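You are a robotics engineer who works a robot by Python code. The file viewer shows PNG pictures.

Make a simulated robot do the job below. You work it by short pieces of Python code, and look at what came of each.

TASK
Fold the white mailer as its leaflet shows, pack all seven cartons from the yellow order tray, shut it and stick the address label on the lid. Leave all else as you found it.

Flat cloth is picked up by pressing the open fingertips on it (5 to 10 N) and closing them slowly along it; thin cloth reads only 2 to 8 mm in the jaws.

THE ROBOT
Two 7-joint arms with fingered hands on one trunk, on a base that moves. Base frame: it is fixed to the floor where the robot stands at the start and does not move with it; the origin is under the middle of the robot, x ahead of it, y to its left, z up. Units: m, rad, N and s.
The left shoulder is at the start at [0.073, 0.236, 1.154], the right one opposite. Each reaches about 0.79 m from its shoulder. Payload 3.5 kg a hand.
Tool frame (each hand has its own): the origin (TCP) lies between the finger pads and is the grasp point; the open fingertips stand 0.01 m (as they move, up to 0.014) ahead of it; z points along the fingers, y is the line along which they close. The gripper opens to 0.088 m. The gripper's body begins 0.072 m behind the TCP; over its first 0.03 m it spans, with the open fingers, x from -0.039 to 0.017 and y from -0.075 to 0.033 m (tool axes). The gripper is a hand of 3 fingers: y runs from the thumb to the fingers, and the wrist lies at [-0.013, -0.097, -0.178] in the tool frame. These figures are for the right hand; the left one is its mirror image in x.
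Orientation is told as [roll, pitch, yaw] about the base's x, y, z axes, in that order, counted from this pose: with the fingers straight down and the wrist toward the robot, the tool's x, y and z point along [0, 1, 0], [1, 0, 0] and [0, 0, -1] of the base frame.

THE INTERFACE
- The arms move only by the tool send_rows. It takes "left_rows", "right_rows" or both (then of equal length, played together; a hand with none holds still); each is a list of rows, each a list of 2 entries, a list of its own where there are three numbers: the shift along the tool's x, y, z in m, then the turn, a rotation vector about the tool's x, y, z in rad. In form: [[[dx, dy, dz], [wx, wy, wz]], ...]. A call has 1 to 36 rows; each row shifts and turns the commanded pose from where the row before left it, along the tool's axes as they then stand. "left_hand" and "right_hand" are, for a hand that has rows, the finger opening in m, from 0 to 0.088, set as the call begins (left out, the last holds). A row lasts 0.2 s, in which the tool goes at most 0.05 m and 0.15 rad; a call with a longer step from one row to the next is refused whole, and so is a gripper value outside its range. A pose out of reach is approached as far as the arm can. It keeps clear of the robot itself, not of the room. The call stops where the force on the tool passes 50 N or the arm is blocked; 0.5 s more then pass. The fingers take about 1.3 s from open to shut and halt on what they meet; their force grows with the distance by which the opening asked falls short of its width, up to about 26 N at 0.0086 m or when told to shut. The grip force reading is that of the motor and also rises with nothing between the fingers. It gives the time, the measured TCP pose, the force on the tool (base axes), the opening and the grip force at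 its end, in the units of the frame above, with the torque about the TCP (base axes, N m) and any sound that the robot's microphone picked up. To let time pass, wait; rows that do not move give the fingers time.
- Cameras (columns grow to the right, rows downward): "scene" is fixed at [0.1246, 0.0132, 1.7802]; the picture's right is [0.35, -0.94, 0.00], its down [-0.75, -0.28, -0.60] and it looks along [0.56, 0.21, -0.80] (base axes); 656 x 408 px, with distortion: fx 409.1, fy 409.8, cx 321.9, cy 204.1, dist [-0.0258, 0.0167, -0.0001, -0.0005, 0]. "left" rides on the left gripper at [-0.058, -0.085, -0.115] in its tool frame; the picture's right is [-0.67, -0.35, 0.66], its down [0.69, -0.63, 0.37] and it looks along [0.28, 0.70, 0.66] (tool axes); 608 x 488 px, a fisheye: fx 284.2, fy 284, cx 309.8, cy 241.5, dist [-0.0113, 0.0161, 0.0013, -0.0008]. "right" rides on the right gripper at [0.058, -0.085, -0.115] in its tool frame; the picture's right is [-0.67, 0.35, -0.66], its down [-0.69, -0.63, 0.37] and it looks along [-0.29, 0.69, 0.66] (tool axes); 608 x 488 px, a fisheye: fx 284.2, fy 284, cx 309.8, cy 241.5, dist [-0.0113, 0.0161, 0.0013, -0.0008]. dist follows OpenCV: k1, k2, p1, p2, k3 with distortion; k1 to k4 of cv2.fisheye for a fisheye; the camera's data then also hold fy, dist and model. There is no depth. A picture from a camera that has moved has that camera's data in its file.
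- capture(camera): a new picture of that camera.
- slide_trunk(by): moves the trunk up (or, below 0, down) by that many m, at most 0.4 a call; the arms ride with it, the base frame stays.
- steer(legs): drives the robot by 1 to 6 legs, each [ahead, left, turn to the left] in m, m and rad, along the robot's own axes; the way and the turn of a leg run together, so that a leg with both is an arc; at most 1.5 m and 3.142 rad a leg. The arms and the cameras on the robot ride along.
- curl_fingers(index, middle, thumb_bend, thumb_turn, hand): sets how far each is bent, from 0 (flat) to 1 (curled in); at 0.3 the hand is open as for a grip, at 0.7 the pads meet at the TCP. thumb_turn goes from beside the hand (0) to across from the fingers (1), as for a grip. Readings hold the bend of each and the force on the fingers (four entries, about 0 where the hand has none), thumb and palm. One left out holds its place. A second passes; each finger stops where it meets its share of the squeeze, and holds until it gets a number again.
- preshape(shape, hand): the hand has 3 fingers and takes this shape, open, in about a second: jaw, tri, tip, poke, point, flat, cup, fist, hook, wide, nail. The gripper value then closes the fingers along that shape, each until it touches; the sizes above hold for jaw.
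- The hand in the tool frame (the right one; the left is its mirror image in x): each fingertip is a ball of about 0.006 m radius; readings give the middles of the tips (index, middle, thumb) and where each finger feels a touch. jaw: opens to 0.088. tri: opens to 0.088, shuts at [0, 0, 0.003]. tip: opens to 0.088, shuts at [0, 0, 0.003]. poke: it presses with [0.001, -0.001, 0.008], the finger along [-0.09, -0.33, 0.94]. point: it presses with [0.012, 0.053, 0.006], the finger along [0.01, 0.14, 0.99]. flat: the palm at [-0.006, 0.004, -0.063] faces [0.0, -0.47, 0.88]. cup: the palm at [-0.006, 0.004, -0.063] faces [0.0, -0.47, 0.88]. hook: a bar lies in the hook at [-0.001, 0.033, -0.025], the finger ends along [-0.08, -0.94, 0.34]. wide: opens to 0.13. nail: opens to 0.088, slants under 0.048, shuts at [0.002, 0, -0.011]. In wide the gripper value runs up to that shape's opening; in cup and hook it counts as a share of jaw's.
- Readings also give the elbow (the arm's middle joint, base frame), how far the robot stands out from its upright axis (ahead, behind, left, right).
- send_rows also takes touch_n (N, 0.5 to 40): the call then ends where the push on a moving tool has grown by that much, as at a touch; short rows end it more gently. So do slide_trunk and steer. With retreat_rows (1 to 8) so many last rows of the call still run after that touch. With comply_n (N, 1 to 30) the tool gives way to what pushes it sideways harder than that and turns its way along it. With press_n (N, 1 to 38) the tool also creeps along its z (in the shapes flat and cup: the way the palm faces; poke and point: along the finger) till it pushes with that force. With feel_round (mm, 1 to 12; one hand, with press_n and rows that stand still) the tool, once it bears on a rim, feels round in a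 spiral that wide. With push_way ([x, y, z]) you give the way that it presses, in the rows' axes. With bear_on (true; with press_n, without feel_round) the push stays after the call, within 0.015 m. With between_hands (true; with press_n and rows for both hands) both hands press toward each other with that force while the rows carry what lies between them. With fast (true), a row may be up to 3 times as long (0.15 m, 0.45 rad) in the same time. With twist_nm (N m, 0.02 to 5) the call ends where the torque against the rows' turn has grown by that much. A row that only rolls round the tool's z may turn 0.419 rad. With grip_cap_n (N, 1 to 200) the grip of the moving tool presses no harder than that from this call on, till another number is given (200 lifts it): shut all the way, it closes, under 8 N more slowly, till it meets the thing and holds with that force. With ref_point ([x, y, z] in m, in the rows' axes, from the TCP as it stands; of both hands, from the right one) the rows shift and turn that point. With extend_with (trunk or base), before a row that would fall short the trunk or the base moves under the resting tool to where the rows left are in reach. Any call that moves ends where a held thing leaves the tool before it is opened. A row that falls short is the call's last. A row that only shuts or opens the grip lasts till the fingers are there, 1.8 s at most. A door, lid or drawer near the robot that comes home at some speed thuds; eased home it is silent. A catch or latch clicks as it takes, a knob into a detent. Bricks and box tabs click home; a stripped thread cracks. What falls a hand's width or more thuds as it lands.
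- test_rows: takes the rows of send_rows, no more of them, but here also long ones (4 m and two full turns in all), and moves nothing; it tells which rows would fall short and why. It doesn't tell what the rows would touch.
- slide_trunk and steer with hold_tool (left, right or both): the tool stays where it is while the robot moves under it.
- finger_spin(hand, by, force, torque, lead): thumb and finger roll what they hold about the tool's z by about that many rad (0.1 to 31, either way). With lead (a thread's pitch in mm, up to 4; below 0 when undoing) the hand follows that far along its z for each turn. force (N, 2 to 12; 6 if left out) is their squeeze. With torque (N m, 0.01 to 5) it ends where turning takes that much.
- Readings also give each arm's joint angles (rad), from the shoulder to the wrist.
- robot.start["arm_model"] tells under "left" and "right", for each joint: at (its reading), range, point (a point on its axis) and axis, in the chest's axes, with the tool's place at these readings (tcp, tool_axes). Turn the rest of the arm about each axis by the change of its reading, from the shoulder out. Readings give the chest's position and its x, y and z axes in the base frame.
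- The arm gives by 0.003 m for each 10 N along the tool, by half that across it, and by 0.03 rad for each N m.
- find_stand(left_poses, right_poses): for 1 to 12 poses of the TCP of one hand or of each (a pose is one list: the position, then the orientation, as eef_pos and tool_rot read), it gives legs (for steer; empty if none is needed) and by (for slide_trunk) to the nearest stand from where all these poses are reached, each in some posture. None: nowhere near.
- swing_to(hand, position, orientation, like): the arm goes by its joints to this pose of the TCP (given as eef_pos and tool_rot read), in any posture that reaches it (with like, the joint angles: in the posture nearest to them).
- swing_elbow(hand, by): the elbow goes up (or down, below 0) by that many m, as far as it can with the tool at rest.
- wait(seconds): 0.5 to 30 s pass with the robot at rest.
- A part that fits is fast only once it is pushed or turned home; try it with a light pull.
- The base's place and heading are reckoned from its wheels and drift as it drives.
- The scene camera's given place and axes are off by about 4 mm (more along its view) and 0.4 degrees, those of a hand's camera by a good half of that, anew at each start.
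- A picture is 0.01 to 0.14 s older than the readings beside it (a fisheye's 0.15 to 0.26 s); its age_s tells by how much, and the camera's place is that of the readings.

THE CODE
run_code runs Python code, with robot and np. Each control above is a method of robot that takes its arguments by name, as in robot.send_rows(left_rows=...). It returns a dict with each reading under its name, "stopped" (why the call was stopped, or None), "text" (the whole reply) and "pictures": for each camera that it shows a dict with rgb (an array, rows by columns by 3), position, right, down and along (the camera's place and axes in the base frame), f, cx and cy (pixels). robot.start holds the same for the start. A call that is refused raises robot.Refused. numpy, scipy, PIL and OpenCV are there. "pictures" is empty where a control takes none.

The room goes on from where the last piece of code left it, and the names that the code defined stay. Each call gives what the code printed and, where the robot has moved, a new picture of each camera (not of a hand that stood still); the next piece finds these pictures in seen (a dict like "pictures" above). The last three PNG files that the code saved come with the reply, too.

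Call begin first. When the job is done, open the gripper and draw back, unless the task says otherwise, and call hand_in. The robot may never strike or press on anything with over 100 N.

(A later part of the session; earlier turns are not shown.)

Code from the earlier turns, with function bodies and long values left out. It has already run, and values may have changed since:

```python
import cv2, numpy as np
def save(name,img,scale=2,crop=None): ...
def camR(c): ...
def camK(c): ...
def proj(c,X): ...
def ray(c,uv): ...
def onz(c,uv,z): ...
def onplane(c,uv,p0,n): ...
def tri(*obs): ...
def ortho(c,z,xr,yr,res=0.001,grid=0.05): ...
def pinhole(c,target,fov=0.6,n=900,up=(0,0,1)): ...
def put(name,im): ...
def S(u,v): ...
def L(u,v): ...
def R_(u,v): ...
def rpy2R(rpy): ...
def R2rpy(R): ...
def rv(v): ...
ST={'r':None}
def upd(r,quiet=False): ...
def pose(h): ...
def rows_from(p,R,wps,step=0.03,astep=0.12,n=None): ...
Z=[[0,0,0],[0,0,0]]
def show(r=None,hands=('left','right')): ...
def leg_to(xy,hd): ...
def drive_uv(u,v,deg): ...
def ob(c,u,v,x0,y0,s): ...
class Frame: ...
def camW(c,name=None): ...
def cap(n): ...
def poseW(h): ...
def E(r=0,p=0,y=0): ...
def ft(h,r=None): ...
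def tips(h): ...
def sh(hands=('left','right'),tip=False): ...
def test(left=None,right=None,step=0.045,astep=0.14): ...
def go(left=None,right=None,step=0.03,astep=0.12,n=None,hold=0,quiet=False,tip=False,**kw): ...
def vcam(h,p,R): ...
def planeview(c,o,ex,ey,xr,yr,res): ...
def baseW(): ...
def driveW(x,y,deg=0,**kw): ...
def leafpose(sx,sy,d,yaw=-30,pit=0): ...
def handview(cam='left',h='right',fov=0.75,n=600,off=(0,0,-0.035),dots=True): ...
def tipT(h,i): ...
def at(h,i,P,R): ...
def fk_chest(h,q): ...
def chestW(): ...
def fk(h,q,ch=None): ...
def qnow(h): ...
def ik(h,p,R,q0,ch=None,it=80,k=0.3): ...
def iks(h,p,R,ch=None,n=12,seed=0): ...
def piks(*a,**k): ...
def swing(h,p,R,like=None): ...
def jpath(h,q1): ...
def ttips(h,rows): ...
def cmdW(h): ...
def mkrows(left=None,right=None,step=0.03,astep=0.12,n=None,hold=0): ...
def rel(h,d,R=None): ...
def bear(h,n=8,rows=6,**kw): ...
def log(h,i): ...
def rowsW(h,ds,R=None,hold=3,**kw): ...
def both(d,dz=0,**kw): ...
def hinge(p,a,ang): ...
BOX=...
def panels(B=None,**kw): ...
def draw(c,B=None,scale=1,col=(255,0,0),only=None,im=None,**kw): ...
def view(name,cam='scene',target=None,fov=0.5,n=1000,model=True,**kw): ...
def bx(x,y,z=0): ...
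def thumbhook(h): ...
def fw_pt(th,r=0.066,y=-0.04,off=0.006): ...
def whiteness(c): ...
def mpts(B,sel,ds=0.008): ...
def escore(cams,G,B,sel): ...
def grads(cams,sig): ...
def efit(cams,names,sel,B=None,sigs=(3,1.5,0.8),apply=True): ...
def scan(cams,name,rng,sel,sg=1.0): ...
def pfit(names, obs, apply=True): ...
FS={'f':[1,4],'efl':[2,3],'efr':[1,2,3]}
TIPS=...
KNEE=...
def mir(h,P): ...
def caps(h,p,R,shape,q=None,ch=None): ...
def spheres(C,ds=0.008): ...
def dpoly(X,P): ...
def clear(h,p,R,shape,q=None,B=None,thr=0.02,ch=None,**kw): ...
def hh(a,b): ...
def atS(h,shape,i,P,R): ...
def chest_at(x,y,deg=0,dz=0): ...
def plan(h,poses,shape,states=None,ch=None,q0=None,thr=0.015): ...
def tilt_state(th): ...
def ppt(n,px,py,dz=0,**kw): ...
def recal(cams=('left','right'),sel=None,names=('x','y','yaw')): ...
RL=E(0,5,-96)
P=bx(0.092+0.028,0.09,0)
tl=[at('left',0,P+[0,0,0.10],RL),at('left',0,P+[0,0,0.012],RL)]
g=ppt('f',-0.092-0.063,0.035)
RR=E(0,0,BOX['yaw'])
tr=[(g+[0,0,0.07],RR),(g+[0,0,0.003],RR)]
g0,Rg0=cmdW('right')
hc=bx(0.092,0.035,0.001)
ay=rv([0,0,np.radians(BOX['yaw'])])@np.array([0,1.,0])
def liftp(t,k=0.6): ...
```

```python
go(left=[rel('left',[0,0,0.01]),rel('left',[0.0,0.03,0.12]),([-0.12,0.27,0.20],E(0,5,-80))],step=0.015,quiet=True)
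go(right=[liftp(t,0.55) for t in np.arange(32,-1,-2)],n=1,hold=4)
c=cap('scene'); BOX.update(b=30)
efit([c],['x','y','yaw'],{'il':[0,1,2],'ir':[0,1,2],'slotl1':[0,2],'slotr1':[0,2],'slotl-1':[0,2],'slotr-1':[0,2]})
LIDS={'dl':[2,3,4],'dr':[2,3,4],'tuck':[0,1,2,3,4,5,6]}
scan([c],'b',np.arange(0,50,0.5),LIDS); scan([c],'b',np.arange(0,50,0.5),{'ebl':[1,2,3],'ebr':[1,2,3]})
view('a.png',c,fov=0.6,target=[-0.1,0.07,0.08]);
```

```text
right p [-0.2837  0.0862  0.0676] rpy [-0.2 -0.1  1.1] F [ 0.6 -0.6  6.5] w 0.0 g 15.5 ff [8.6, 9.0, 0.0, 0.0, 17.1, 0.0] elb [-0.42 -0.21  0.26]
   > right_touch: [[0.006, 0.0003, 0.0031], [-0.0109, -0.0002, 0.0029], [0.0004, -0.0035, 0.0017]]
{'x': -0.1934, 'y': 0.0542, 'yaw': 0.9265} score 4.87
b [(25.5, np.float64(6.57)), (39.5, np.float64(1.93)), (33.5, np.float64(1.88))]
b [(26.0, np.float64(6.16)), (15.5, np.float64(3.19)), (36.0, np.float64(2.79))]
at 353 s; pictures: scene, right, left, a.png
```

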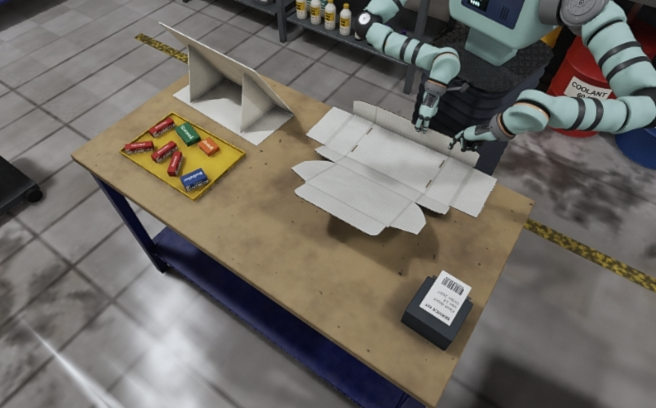

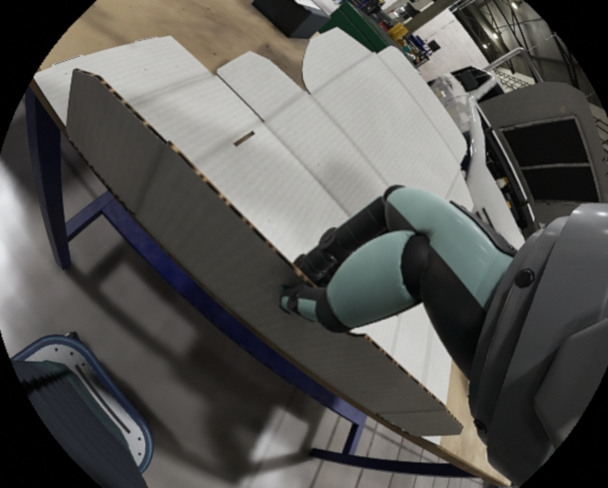

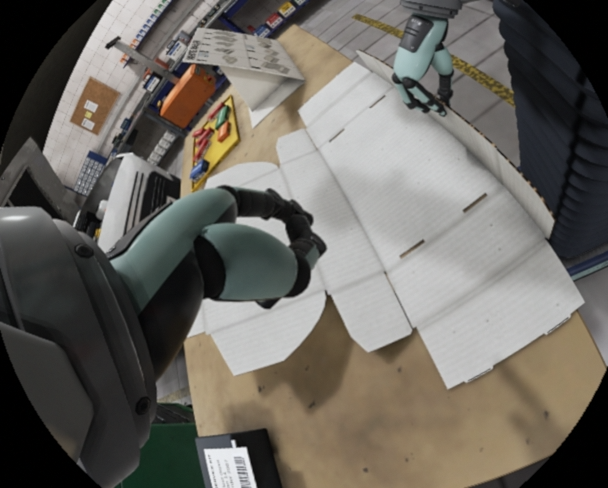

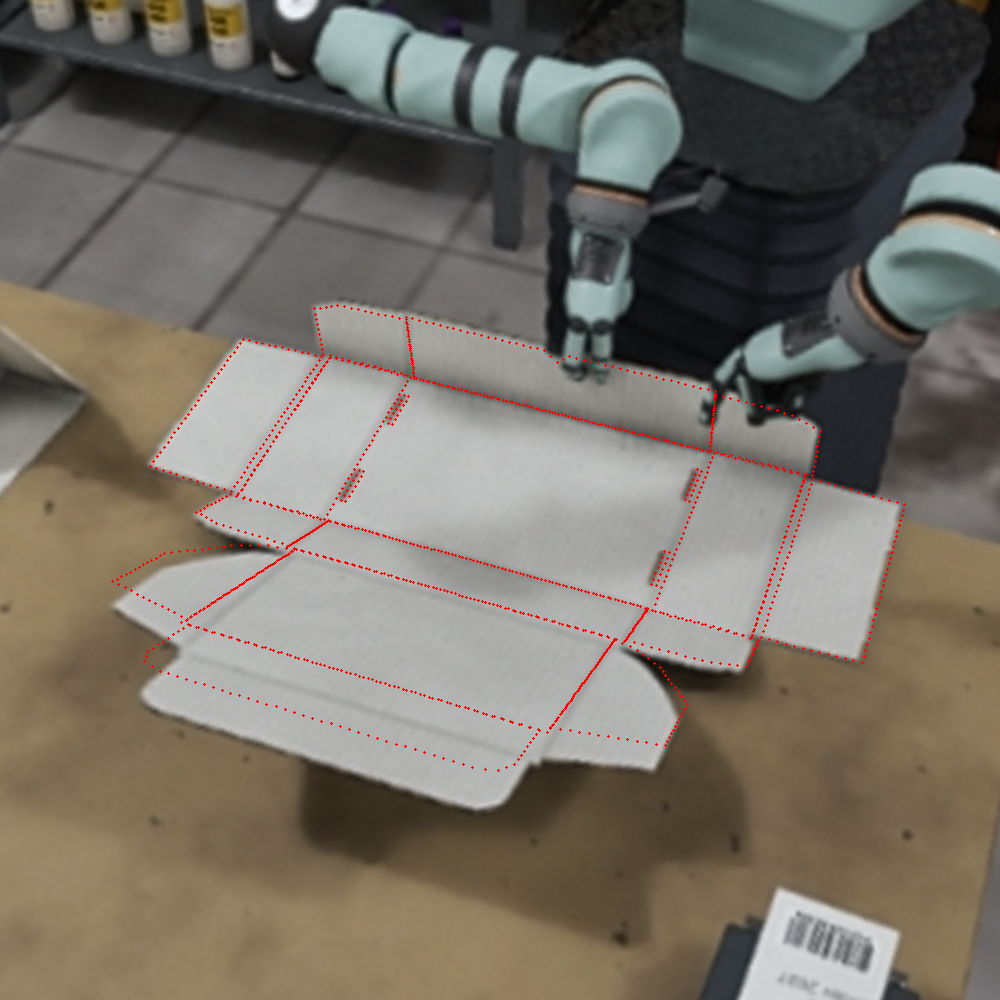

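```python
BOX.update(b=25.5)
RL=E(0,5,-75); P=bx(0.02,0.085,0)
tl=[at('left',0,P+[0,0,0.10],RL),at('left',0,P+[0,0,0.012],RL)]
plan('left',tl,'point'); print(hh(('left',*tl[1],'point'),('right',*poseW('right'),'shut')))
go(left=tl,hold=1,quiet=True); bear('left',14,rows=10)
go(right=[rel('right',[0,0,0.0015])],hold=3)
g0,Rg0=cmdW('right'); hf=bx(-0.092,0.035,0.001)
a0=np.degrees(np.arctan2(g0[2]-hf[2],-(g0[0]-0.002-hf[0]))); print('wall angle by the grip',a0)
def wallp(t): return (hf+rv(ay*np.radians(t-a0))@(g0-hf), rv(ay*np.radians((t-a0)*0.3))@Rg0)
for t in (85,76,68):
    go(right=[wallp(t)],step=0.004,hold=4)
go(right=[wallp(78),wallp(89)],step=0.004,hold=3)
r=upd(robot.send_rows(right_rows=[Z]*8,right_hand=0.045))
scan([cap('scene')],'f',np.arange(75,115,0.5),FS); scan([cap('right')],'f',np.arange(75,115,0.5),FS)
```

```text
left 0 q [ 0.6  1.  -0.8  2.   1.5 -1.2  0.2] err 0.000 m 0.54 {}
left 1 q [ 0.5  0.9 -0.9  1.8  1.4 -1.  -0. ] err 0.000 m 0.74 {'index-floor': 4, 'index-table': 5}
('palm', 'index', 93)
left p [-0.1765  0.1939  0.0109] rpy [ -0.5   3.6 -75. ] F [-2.9  5.4 14. ] w 0.0 g 0.0 ff [13.5, 0.0, 0.0, 0.0, 0.0, 0.1] elb [-0.35  0.51  0.25]
   tips [[-0.1748, 0.1401, 0.0083], [-0.1692, 0.199, 0.0588], [-0.1843, 0.1642, 0.0324]]
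   > left_touch: [[-0.0117, 0.057, 0.0038], -, -]
   > right_touch: [[0.0058, 0.0003, 0.0032], [-0.0094, -0.0005, 0.0035], [-0.0003, -0.0025, 0.0018]]
right p [-0.2852  0.0867  0.0678] rpy [-0.2  0.1  0.9] F [0.6 2.  1.5] w 0.0 g 15.0 ff [8.9, 6.8, 0.0, 0.1, 16.0, 0.0] elb [-0.42 -0.21  0.26]
   > left_touch: [[-0.0121, 0.0562, 0.0044], -, -]
   > right_touch: [[0.0039, -0.0014, 0.0031], [-0.008, -0.0013, 0.0021], [0.0007, -0.0036, 0.0024]]
wall angle by the grip 89.26651615775609
right p [-0.2899  0.086   0.0654] rpy [-0.2 -1.1  1.1] F [ 0.8 -0.1  0.2] w 0.0 g 14.6 ff [8.1, 8.0, 0.0, 0.1, 15.3, 0.0] elb [-0.42 -0.22  0.25]
   > left_touch: [[-0.0121, 0.0584, 0.0028], -, -]
   > right_touch: [[0.0035, 0.0, 0.003], [-0.0101, 0.0007, 0.003], [-0.0014, -0.0036, 0.0013]]
right p [-0.2994  0.0859  0.0655] rpy [-0.2 -4.1  1.2] F [2.4 1.6 0.1] w 0.0 g 14.3 ff [8.9, 8.7, 0.0, 0.0, 15.4, 0.0] elb [-0.42 -0.22  0.25]
   > left_touch: [[-0.0121, 0.0588, 0.0036], -, -]
   > right_touch: [[0.0028, 0.0016, 0.0039], [-0.0108, 0.0014, 0.0041], [-0.0002, -0.0028, 0.0011]]
right p [-0.3078  0.0862  0.0628] rpy [-0.2 -6.7  1.5] F [3.1 1.5 1.2] w 0.0 g 14.9 ff [9.5, 10.2, 0.1, 0.0, 16.5, 0.1] elb [-0.43 -0.22  0.24]
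   > left_touch: [[-0.0126, 0.0568, 0.0043], -, -]
   > right_touch: [[0.0037, 0.0005, 0.0033], [-0.0118, 0.0013, 0.0052], [-0.0016, -0.0027, -0.0001]]
right p [-0.2849  0.0866  0.0667] rpy [-0.1 -0.1  1.2] F [0.2 1.6 0.1] w 0.0 g 14.8 ff [9.0, 7.3, 0.0, 0.0, 16.3, 0.0] elb [-0.41 -0.21  0.26]
   > left_touch: [[-0.0125, 0.0576, 0.0036], -, -]
   > right_touch: [[0.0031, 0.0005, 0.0028], [-0.0093, 0.0012, 0.003], [-0.0025, -0.0022, 0.0003]]
f [(91.5, np.float64(4.31)), (103.0, np.float64(1.76)), (101.5, np.float64(1.74))]
f [(91.0, np.float64(5.16)), (89.0, np.float64(2.57)), (97.0, np.float64(1.37))]
at 368 s; pictures: scene, right, left
```

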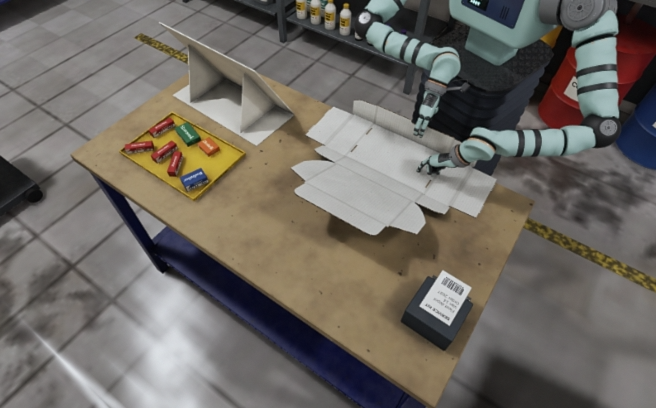

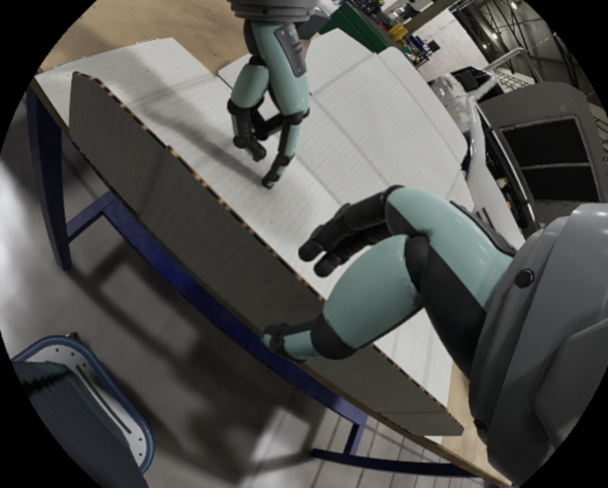

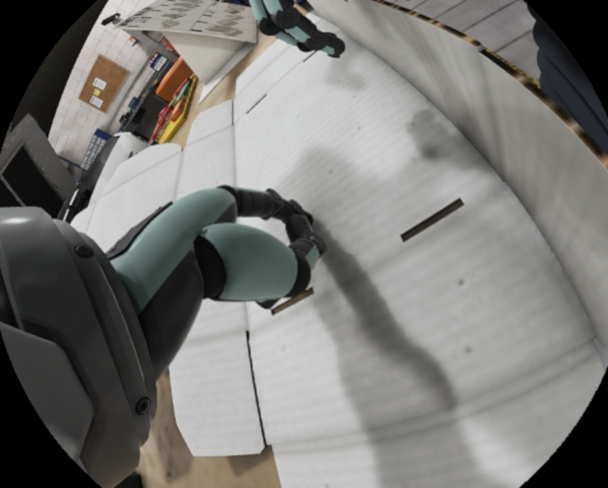

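```python
r=upd(robot.send_rows(right_rows=[Z]*8,right_hand=0.0))
go(right=[wallp(76),wallp(64.5)],step=0.004,hold=4,quiet=True)
go(right=[wallp(78),wallp(88)],step=0.004,hold=3,quiet=True)
r=upd(robot.send_rows(right_rows=[Z]*8,right_hand=0.045))
scan([cap('scene')],'f',np.arange(75,115,0.5),FS); scan([cap('right')],'f',np.arange(75,115,0.5),FS)
go(right=[rel('right',[0,0,0.06]),([-0.27,-0.02,0.16],E(0,5,30))],quiet=True)
upd(robot.preshape(shape='point',hand='right')); upd(robot.wait(seconds=2))
BOX['f']=89
TIPS['j40']=[[0.005,0.026,0.003],[-0.009,0.026,0.003],[0,-0.027,0.003]]; KNEE['j40']=[[0.004,0.037,-0.028],[-0.01,0.039,-0.029],[0,-0.036,-0.043],[0,-0.035,-0.015]]
def Rbox(): return rv([0,0,np.radians(BOX['yaw'])])
def side_R(beta,s=12,psi=0):
    # left hand pointing to the right, fingers behind a panel that stands at beta
    b=np.radians(beta); z=np.array([0,-1.,0]); y=np.array([np.sin(b),0,-np.cos(b)])
    R=np.array([np.cross(y,z),y,z]).T
    return Rbox()@rv([0,0,-np.radians(psi)])@rv([np.radians(s),0,0])@R
def lid_pose(b,beta,r=0.108,y=0.117,off=0.008,s=10,psi=0,shape='j40'):
    t=np.radians(b); P=bx(0.092+r*np.cos(t)+off*np.sin(t),y,0.001+r*np.sin(t)-off*np.cos(t)); R=side_R(beta,s,psi)
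    return P-R@np.array([0.002,0.026,0.003]),R
bs=(25.5,45,70,90,120); betas=(50,60,75,85,90)
pl=[lid_pose(b,be) for b,be in zip(bs,betas)]
ql=plan('left',pl,'j40',[dict(b=b) for b in bs])
hr=atS('right','point',0,bx(0.015,0.0,0.008),E(0,5,50))
qr=plan('right',[hr]*2,'point',[dict(b=25),dict(b=122)],thr=0.03)
print([hh(('left',*p,'j40',q),('right',*hr,'point',qr[0])) for p,q in zip(pl,ql)])
```

```text
f [(88.5, np.float64(4.34)), (106.5, np.float64(1.66))]
f [(88.0, np.float64(5.07)), (86.0, np.float64(2.97)), (95.0, np.float64(1.35))]
left 0 q [ 0.4  0.6 -0.5  1.2  1.7 -0.6  1.3] err 0.000 m 1.04 {'index-dl': -6, 'index-lid': -1, 'middle-dl': 2, 'middle-lid': 4, 'palm-dl': 4, 'palm-ebl': 15}
left 1 q [ 0.3  0.6 -0.4  1.4  1.5 -0.6  1.2] err 0.000 m 1.03 {'index-dl': -5, 'index-lid': 0, 'palm-dl': 0, 'middle-dl': 2, 'middle-lid': 3}
left 2 q [ 0.2  0.6 -0.3  1.6  1.5 -0.5  0.9] err 0.000 m 0.88 {'palm-dl': -4, 'index-dl': -2, 'index-lid': 1, 'middle-lid': 2, 'middle-dl': 4}
left 3 q [ 0.   0.5 -0.2  1.7  1.7 -0.5  0.6] err 0.000 m 0.79 {'palm-dl': -5, 'middle-lid': 1, 'index-lid': 2, 'index-dl': 3, 'middle-dl': 4}
left 4 q [-0.2  0.4 -0.1  1.8  1.7 -0.6  0.3] err 0.000 m 0.69 {'middle-lid': -2, 'palm-dl': -2, 'middle-dl': 2, 'index-lid': 5, 'index-dl': 9}
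right 0 q [ 0.9  0.5 -1.2  1.5  1.2 -1.   0.3] err 0.000 m 0.93 {'index-floor': 1, 'index-table': 2, 'thumb-floor': 25, 'middle-floor': 26, 'thumb-table': 26, 'middle-table': 27}
right 1 q [ 0.8  0.5 -1.1  1.5  1.2 -1.   0.2] err 0.000 m 0.90 {'fore-lid': -27, 'fore-dr': -24, 'wrist-lid': -21, 'fore-tuck': -21, 'wrist-dr': -18, 'wrist-tuck': -14, 'index-floor': 1, 'index-table': 2, 'palm-lid': 10, 'middle-lid': 14, 'palm-b': 24, 'index-lid': 24, 'thumb-floor': 25, 'middle-b': 25, 'middle-floor': 26, 'thumb-table': 26, 'middle-table': 27}
[('thumb', 'index', 173), ('thumb', 'index', 163), ('thumb', 'index', 146), ('thumb', 'palm', 133), ('thumb', 'palm', 125)]
at 386 s; pictures: scene, right
```

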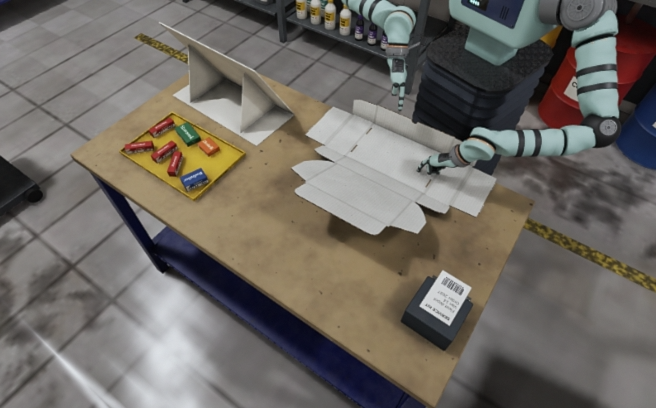

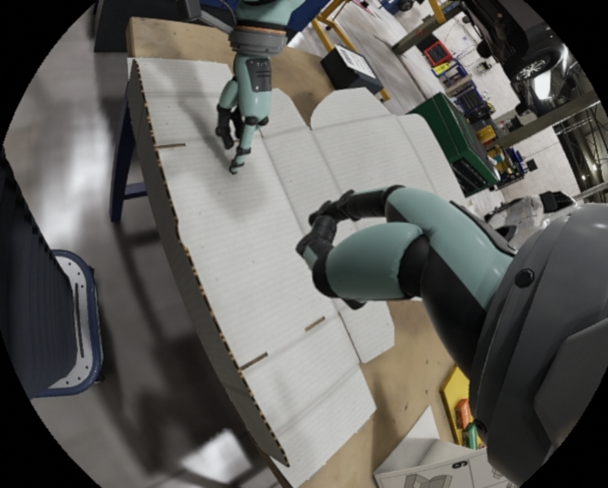

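```python
BOX['f']=88.5
for x,pit,yw in ((0.01,0,15),(0.0,0,15),(-0.005,3,20),(0.01,-5,10)):
    hr=atS('right','point',0,bx(x,0.0,0.008),E(0,pit,yw)); print(x,pit,yw)
    qr=plan('right',[hr],'point',[dict(b=124)],thr=0.024)
pl=[lid_pose(b,be,r=0.10,y=0.122,s=8,psi=5) for b,be in zip(bs,betas)]
ql=plan('left',pl,'j40',[dict(b=b) for b in bs])
```

```text
0.01 0 15
right 0 q [ 0.7  0.4 -1.2  1.8  0.6 -1.3  1.3] err 0.000 m 0.76 {'index-floor': 1, 'index-table': 2, 'thumb-f': 8, 'wrist-f': 20, 'thumb-floor': 23, 'middle-floor': 24, 'palm-f': 24}
0.0 0 15
right 0 q [ 0.7  0.5 -1.2  1.8  0.6 -1.3  1.3] err 0.000 m 0.72 {'thumb-f': -2, 'index-floor': 1, 'index-table': 2, 'palm-f': 19, 'wrist-f': 21, 'thumb-floor': 23, 'middle-floor': 24}
-0.005 3 20
right 0 q [ 0.7  0.5 -1.2  1.8  0.7 -1.3  1.2] err 0.000 m 0.73 {'thumb-f': -2, 'index-floor': 1, 'index-table': 2, 'palm-f': 24}
0.01 -5 10
right 0 q [ 0.6  0.4 -1.1  1.8  0.4 -1.3  1.4] err 0.000 m 0.75 {'index-floor': 1, 'thumb-f': 2, 'index-table': 2, 'palm-f': 11, 'wrist-f': 12, 'thumb-floor': 20, 'middle-floor': 21, 'thumb-table': 21, 'middle-table': 22}
left 0 q [ 0.4  0.5 -0.2  1.2  1.8 -0.9  1.1] err 0.000 m 0.91 {'index-dl': -2, 'index-lid': -1, 'middle-lid': 4, 'middle-dl': 5, 'palm-dl': 7, 'palm-ebl': 10, 'middle-b': 12}
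left 1 q [ 0.3  0.4 -0.1  1.4  1.7 -0.9  1. ] err 0.000 m 0.82 {'index-lid': 0, 'index-dl': 2, 'middle-lid': 3, 'middle-dl': 4, 'palm-dl': 5, 'middle-b': 11, 'palm-ebl': 13}
left 2 q [ 0.1  0.3  0.   1.5  1.7 -0.9  0.7] err 0.000 m 0.74 {'index-lid': 1, 'middle-lid': 2, 'middle-dl': 3, 'index-dl': 4, 'palm-dl': 5, 'middle-b': 10, 'palm-ebl': 14}
left 3 q [ 0.   0.3  0.1  1.6  1.8 -0.9  0.5] err 0.000 m 0.67 {'middle-lid': 1, 'index-lid': 2, 'middle-dl': 2, 'index-dl': 5, 'palm-dl': 7, 'middle-b': 9, 'middle-ebl': 15}
left 4 q [-0.1  0.2  0.   1.7  1.9 -0.9  0.3] err 0.000 m 0.62 {'middle-lid': -2, 'middle-dl': 0, 'index-lid': 5, 'index-dl': 7, 'middle-b': 9, 'palm-dl': 11, 'middle-ebl': 13}
at 386 s; pictures: none, as the robot has not moved
```

```python
RR=E(0,0,20); P=bx(0.012,0.0,0)
go(right=[at('right',0,P+[0,0,0.11],RR),at('right',0,P+[0,0,0.013],RR)],hold=1,quiet=True)
bear('right',16,rows=10)
go(left=[rel('left',[0,0,0.015]),rel('left',[0,0.06,0.13])],quiet=True)
upd(robot.preshape(shape='jaw',hand='left')); upd(robot.send_rows(left_rows=[Z]*10,left_hand=0.04)); print(ST['r']['left_fingertips'])
def lp(b,beta,y=0.122,off=0.008): return lid_pose(b,beta,r=0.10,y=y,s=8,psi=5,off=off)
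p0,R0_=lp(25.5,50,y=0.23,off=0.018)
path=[(p0+[0,0,0.08],R0_),(p0,R0_)]
plan('left',path+[lp(25.5,50,off=0.018)],'j40'); test(left=path)
go(left=path,hold=2,tip=True); print(qnow('left'))
efit([cap('scene')],['x','y','yaw'],{'il':[0,1,2],'ir':[0,1,2],'slotl1':[0,2],'slotr1':[0,2],'slotl-1':[0,2],'slotr-1':[0,2]})
scan([cap('scene')],'b',np.arange(0,50,0.5),LIDS)
view('a.png',fov=0.6,target=[-0.1,0.12,0.08]);
```

```text
right p [-0.2246  0.0255  0.0051] rpy [ 0.3 -1.8 19.8] F [-4.1 -3.7 15.7] w 0.0 g 0.0 ff [15.9, 0.1, 0.0, 0.1, 0.0, 0.0] elb [-0.46 -0.26  0.24]
   tips [[-0.1788, 0.0546, 0.0076], [-0.2281, 0.0146, 0.0532], [-0.2064, 0.0478, 0.0293]]
   > left_touch: [[-0.0117, 0.0569, 0.0039], -, -]
   > right_touch: [[0.0129, 0.0558, 0.0039], -, -]
[[-0.0051, 0.0253, 0.0035], [0.0091, 0.0261, 0.0034], [0.0, -0.0274, 0.0022]]
left 0 q [ 0.3  0.7 -0.   1.3  1.9 -1.2  1.3] err 0.000 m 0.95 {}
left 1 q [ 0.4  0.4  0.3  1.   1.7 -1.4  1. ] err 0.000 m 0.81 {'middle-table': 11}
left 2 q [ 0.4  0.3  0.1  1.1  1.6 -1.2  1.1] err 0.000 m 0.68 {'palm-ebl': 7, 'palm-dl': 7, 'index-dl': 8, 'index-lid': 9, 'middle-table': 11, 'middle-lid': 14, 'middle-dl': 15}
every row is in reach
left p [-0.0232  0.2888  0.0457] rpy [-79.8  39.5   2.5] F [0.7 0.6 0.6] w 0.04 g 0.0 ff [0.0, 0.0, 0.0, 0.1, 0.0, 0.0] elb [-0.35  0.51  0.25]
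   tips [[-0.0007, 0.2854, 0.033], [-0.0091, 0.2877, 0.0217], [-0.0445, 0.2857, 0.0628]]
   > right_touch: [[0.0129, 0.0559, 0.0038], -, -]
[ 0.438  0.838 -0.571  1.016  2.477 -0.843  0.707]
{'x': -0.1936, 'y': 0.0496, 'yaw': 1.2563} score 4.95
b [(25.5, np.float64(6.72)), (40.0, np.float64(1.95)), (33.5, np.float64(1.84))]
at 402 s; pictures: scene, right, left, a.png
```

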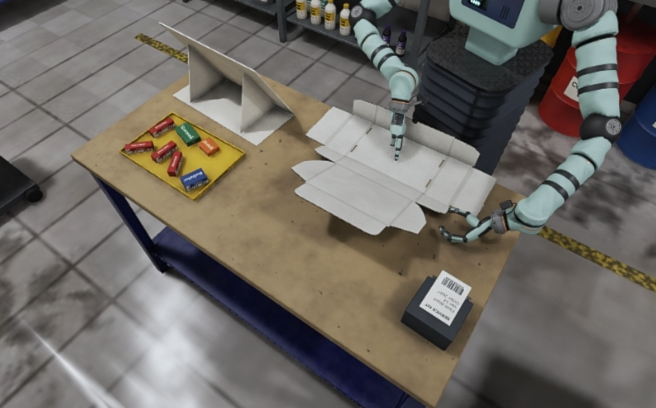

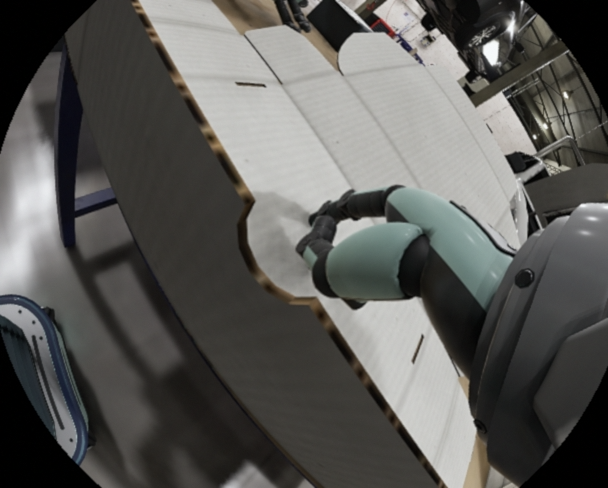

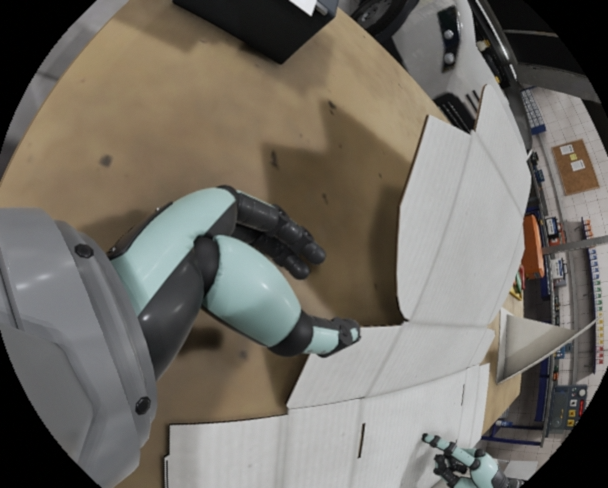

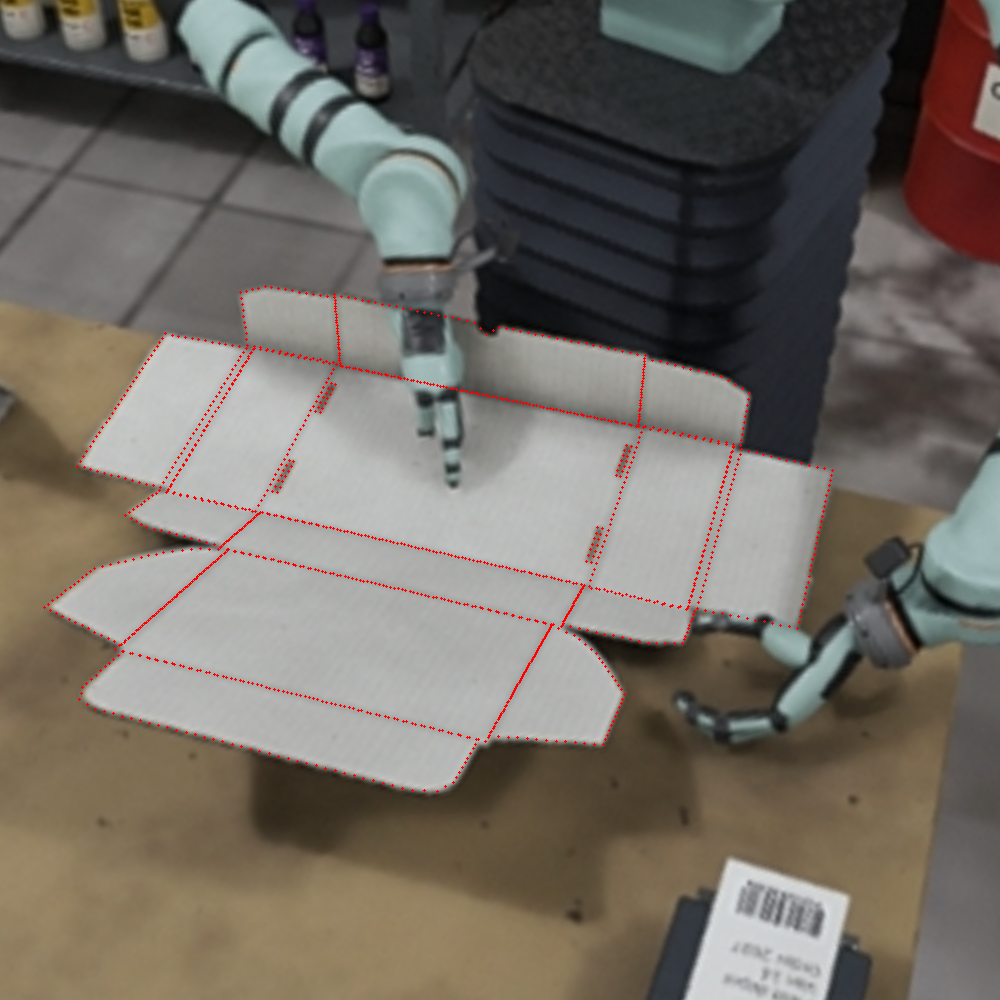

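```python
beta_of=lambda b: float(np.interp(b,bs,betas))
test(left=[lp(25.5,50,off=0.018)]+[lp(b,beta_of(b)) for b in (30,45,60,75,90,105,120)])
go(left=[lp(25.5,50,off=0.018)],step=0.008,hold=2,tip=True)
go(left=[lp(b,beta_of(b)) for b in (27,35,45)],step=0.005,hold=3); print(qnow('left'),'right',ft('right').round(1))
go(left=[lp(b,beta_of(b)) for b in (52,60)],step=0.005,hold=3); print(qnow('left'),'right',ft('right').round(1))
view('a.png',fov=0.6,target=[-0.1,0.12,0.12],b=58);
```

```text
every row is in reach
left p [-0.0241  0.1775  0.0464] rpy [-79.6  39.5   2.5] F [ 0.3 -0.2 -0.9] w 0.04 g 0.0 ff [0.1, 0.0, 0.0, 0.0, 0.1, 0.1] elb [-0.33  0.48  0.25]
   tips [[-0.0017, 0.1742, 0.0337], [-0.01, 0.1764, 0.0224], [-0.0454, 0.1745, 0.0635]]
   > right_touch: [[0.013, 0.0559, 0.0037], -, -]
left p [-0.0483  0.1777  0.0815] rpy [-80.7  29.9   0.8] F [ 0.4  0.8 -1.9] w 0.0403 g 0.1 ff [1.9, 0.0, 0.0, 0.0, 0.0, 0.0] elb [-0.35  0.51  0.24]
   > left_touch: [[-0.0063, 0.022, 0.0032], -, -]
   > right_touch: [[0.0128, 0.0565, 0.0039], -, -]
[ 0.454  0.84  -0.731  1.391  2.166 -0.375  0.775] right [-3.6 -2.8 15.8]
left p [-0.0708  0.1787  0.0945] rpy [-81.5  21.   -0.7] F [ 1.3 -0.3 -2.8] w 0.04 g 0.0 ff [2.5, 0.0, 0.1, 0.0, 0.0, 0.0] elb [-0.38  0.52  0.23]
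   > left_touch: [[-0.0053, 0.0214, 0.0043], -, -]
   > right_touch: [[0.0125, 0.0564, 0.0038], -, -]
[ 0.332  0.813 -0.607  1.499  2.126 -0.346  0.604] right [-2.6 -1.7 16.4]
at 410 s; pictures: scene, right, left, a.png
```

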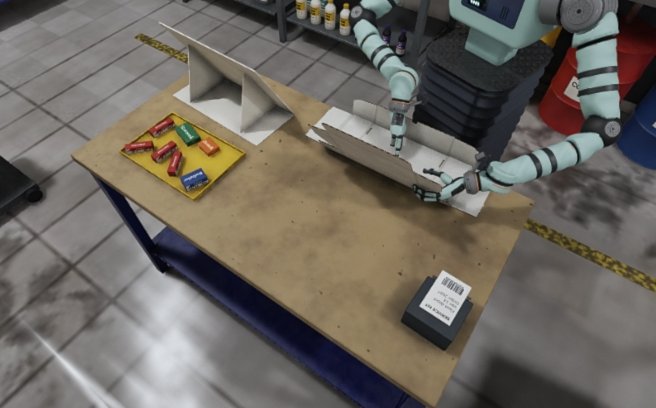

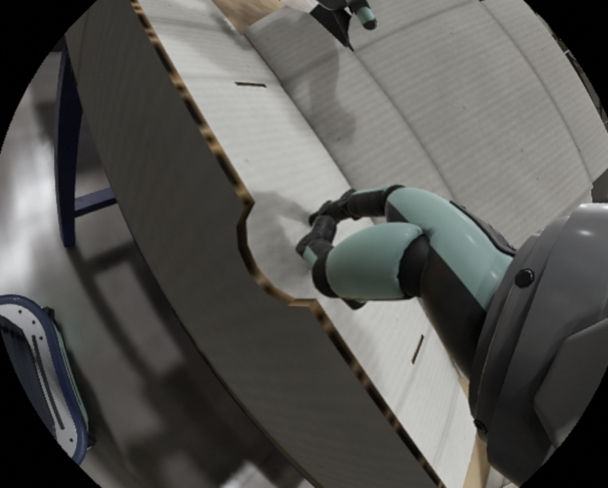

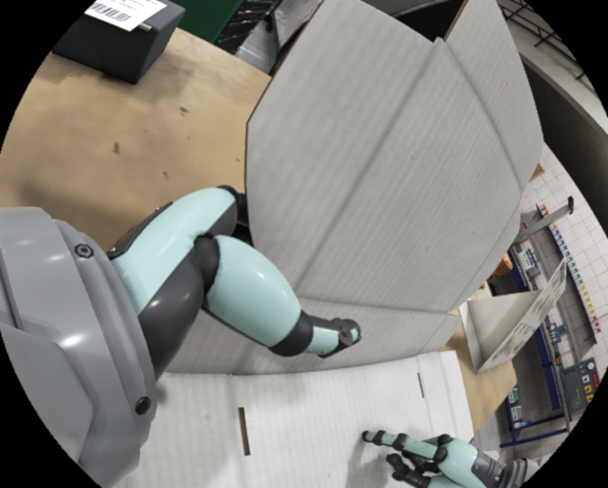

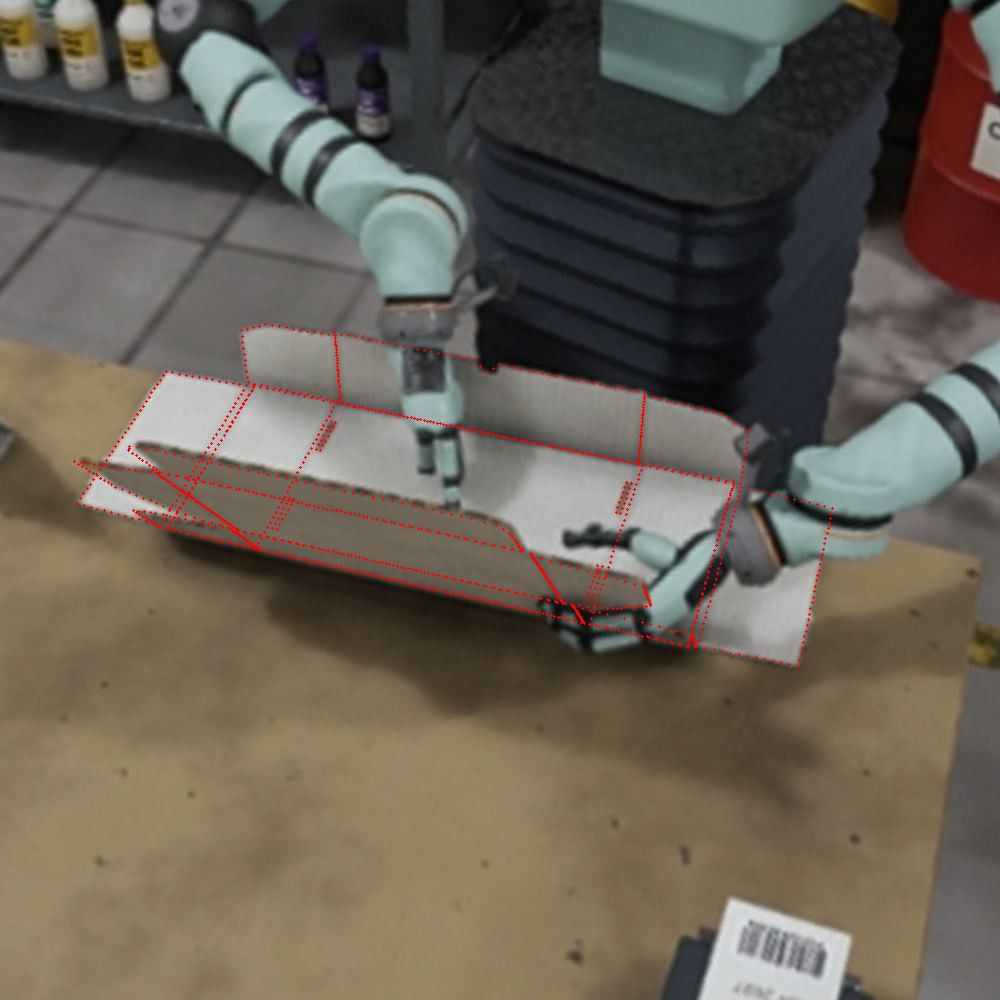

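```python
go(left=[lp(b,beta_of(b)) for b in (70,80,90)],step=0.005,hold=3); print(qnow('left'),'right',ft('right').round(1))
go(left=[lp(b,beta_of(b)) for b in (100,111)],step=0.005,hold=5); print(qnow('left'),'right',ft('right').round(1))
c=cap('scene'); scan([c],'b',np.arange(90,130,0.5),LIDS)
view('b.png',c,fov=0.6,target=[-0.15,0.07,0.12],b=110);
go(left=[lp(b,beta_of(b)) for b in (100,90,80,74)],step=0.005,hold=5)
c=cap('scene'); scan([c],'b',np.arange(60,110,0.5),LIDS); scan([c],'b',np.arange(60,110,0.5),{'ebr':[1,2,3]})
view('a.png',c,fov=0.6,target=[-0.1,0.07,0.12],b=85);
```

```text
left p [-0.1209  0.1786  0.1043] rpy [-81.7   5.   -2.9] F [ 1.6 -0.2 -0.5] w 0.0396 g 0.1 ff [1.2, 1.4, 0.0, 0.1, 0.1, 0.1] elb [-0.45  0.51  0.18]
   > left_touch: [[-0.0049, 0.0206, 0.0043], [0.01, 0.0223, 0.0041], -]
   > right_touch: [[0.0132, 0.0562, 0.0042], -, -]
[ 0.079  0.641 -0.344  1.648  2.121 -0.436  0.215] right [-2.9 -1.1 16.6]
left p [-0.1594  0.1766  0.0985] rpy [-82.2   1.3  -3.7] F [ 2.3 -1.3  0.3] w 0.0397 g 0.1 ff [0.0, 2.2, 0.1, 0.1, 0.0, 0.1] elb [-0.49  0.5   0.17]
   > left_touch: [-, [0.0114, 0.0219, 0.0036], -]
   > right_touch: [[0.0132, 0.0565, 0.004], -, -]
[-0.042  0.562 -0.283  1.719  2.131 -0.485  0.084] right [-2.8 -2.4 16.9]
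b [(110.5, np.float64(4.96)), (129.0, np.float64(1.87)), (92.0, np.float64(1.55))]
left p [-0.0942  0.1783  0.1036] rpy [-82.   12.9  -2. ] F [-0.3  0.3 -0.4] w 0.0404 g 0.1 ff [0.1, 0.0, 0.1, 0.0, 0.1, 0.0] elb [-0.41  0.51  0.21]
   > right_touch: [[0.0131, 0.0554, 0.004], -, -]
b [(73.5, np.float64(3.02)), (92.5, np.float64(1.8)), (106.0, np.float64(1.77))]
b [(73.0, np.float64(4.93)), (79.0, np.float64(3.34)), (82.5, np.float64(2.91))]
at 420 s; pictures: scene, left, b.png, a.png
```

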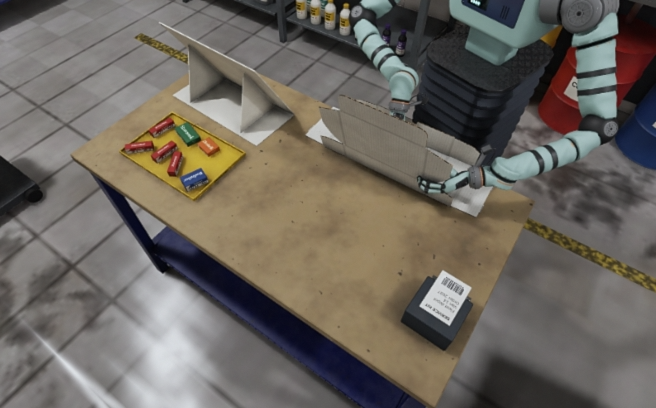

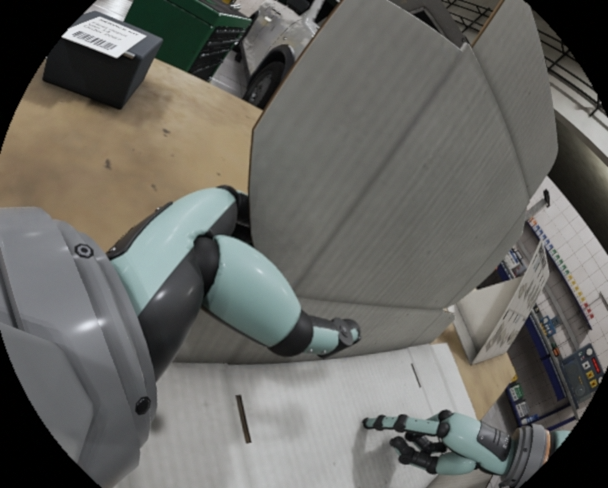

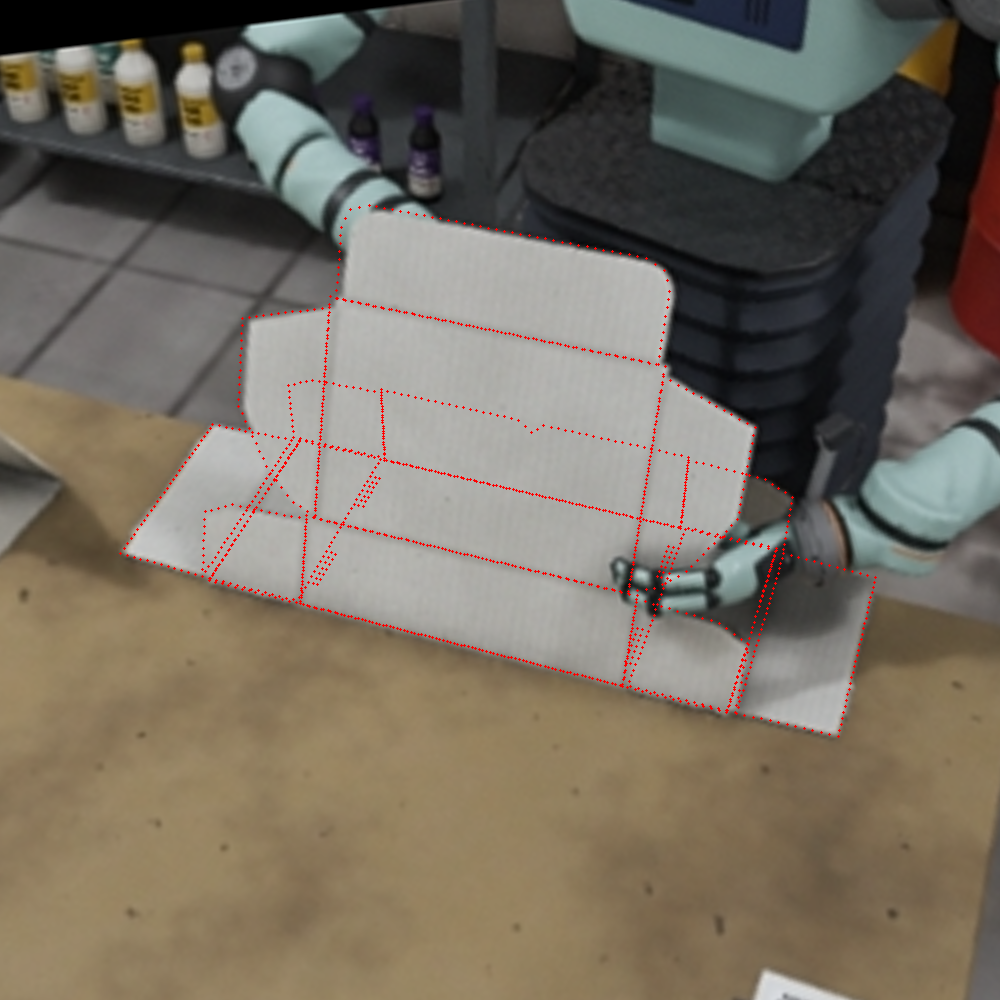

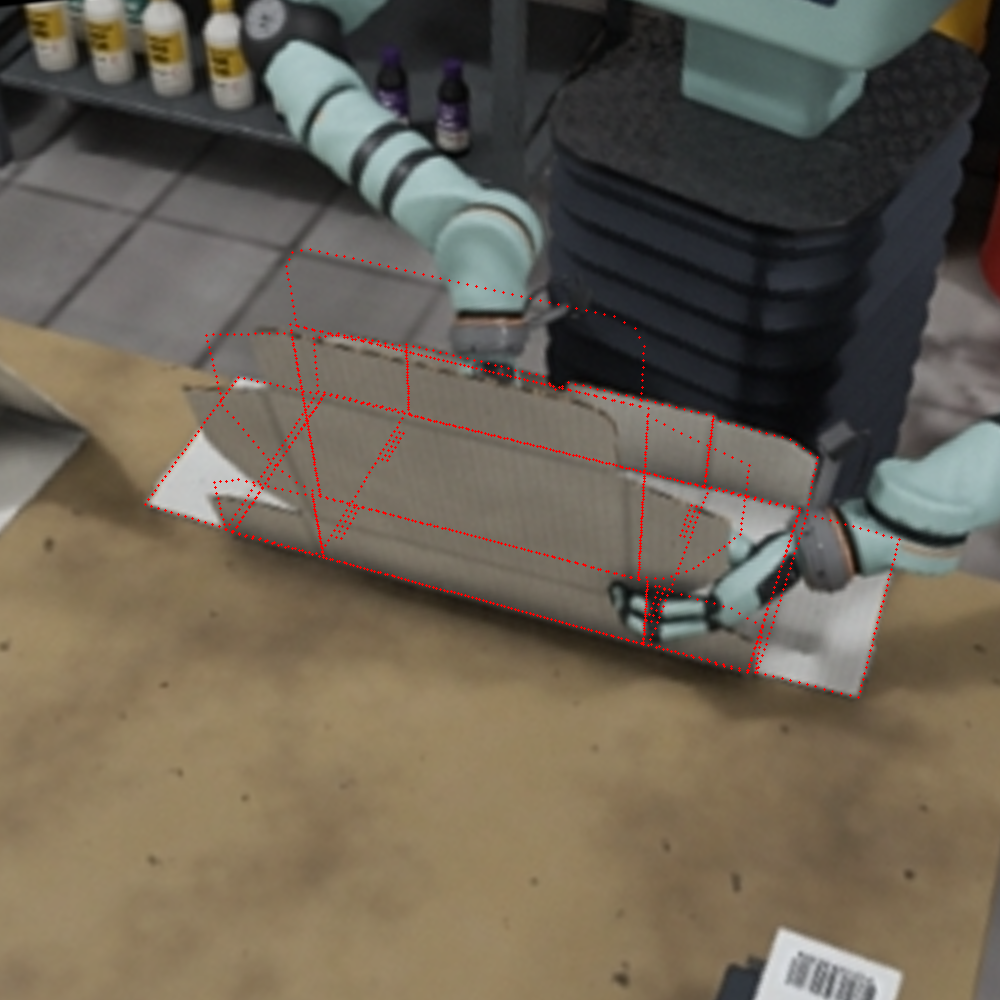

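```python
go(left=[lp(66,beta_of(66))],step=0.005,hold=4,quiet=True)
c=cap('scene'); scan([c],'b',np.arange(55,110,0.5),{'ebr':[1,2,3],'dr':[2,3,4],'tuck':[0,1,2,3,4,5,6]})
print(clear('right',*poseW('right'),'point',qnow('right'),thr=0.03,b=125))
go(left=[lp(b,beta_of(b)) for b in (75,85,95,105,115,123)],step=0.005,hold=8); print(qnow('left'),'right',ft('right').round(1))
c=cap('scene'); scan([c],'b',np.arange(100,140,0.5),LIDS)
go(left=[lp(b,beta_of(b)) for b in (112,100,90,80,76)],step=0.005,hold=5)
c=cap('scene'); scan([c],'b',np.arange(60,110,0.5),LIDS); scan([c],'b',np.arange(60,110,0.5),{'ebr':[1,2,3]})
view('a.png',c,fov=0.6,target=[-0.1,0.07,0.12],b=87);
```

```text
b [(70.5, np.float64(3.67)), (82.5, np.float64(2.04)), (74.0, np.float64(2.01))]
{'index-floor': -1, 'index-table': 0, 'wrist-f': 15, 'thumb-f': 15, 'thumb-floor': 21, 'middle-floor': 21, 'thumb-table': 22, 'middle-table': 22, 'palm-f': 24, 'fore-tuck': 26, 'fore-lid': 27, 'palm-lid': 28}
left p [-0.1789  0.1775  0.0914] rpy [-82.2   0.1  -3.5] F [1.2 0.8 1. ] w 0.0387 g 0.0 ff [0.0, 2.1, 0.1, 0.1, 0.1, 0.0] elb [-0.51  0.49  0.16]
   > left_touch: [-, [0.0121, 0.022, 0.0037], -]
   > right_touch: [[0.0129, 0.0574, 0.0033], -, -]
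[-0.103  0.513 -0.262  1.735  2.15  -0.513  0.002] right [-0.6 -1.7 15. ]
b [(126.5, np.float64(4.84)), (123.5, np.float64(4.67)), (134.0, np.float64(4.37))]
left p [-0.0968  0.1792  0.1027] rpy [-81.8  12.   -2. ] F [ 1.6 -0.4 -0.2] w 0.0391 g 0.0 ff [0.1, 0.1, 0.1, 0.1, 0.0, 0.0] elb [-0.42  0.52  0.2 ]
   > right_touch: [[0.0131, 0.0564, 0.0039], -, -]
b [(90.0, np.float64(3.74)), (67.0, np.float64(1.93)), (76.5, np.float64(1.73))]
b [(90.0, np.float64(4.54)), (97.5, np.float64(3.11)), (81.0, np.float64(1.99))]
at 433 s; pictures: scene, right, left, a.png
```

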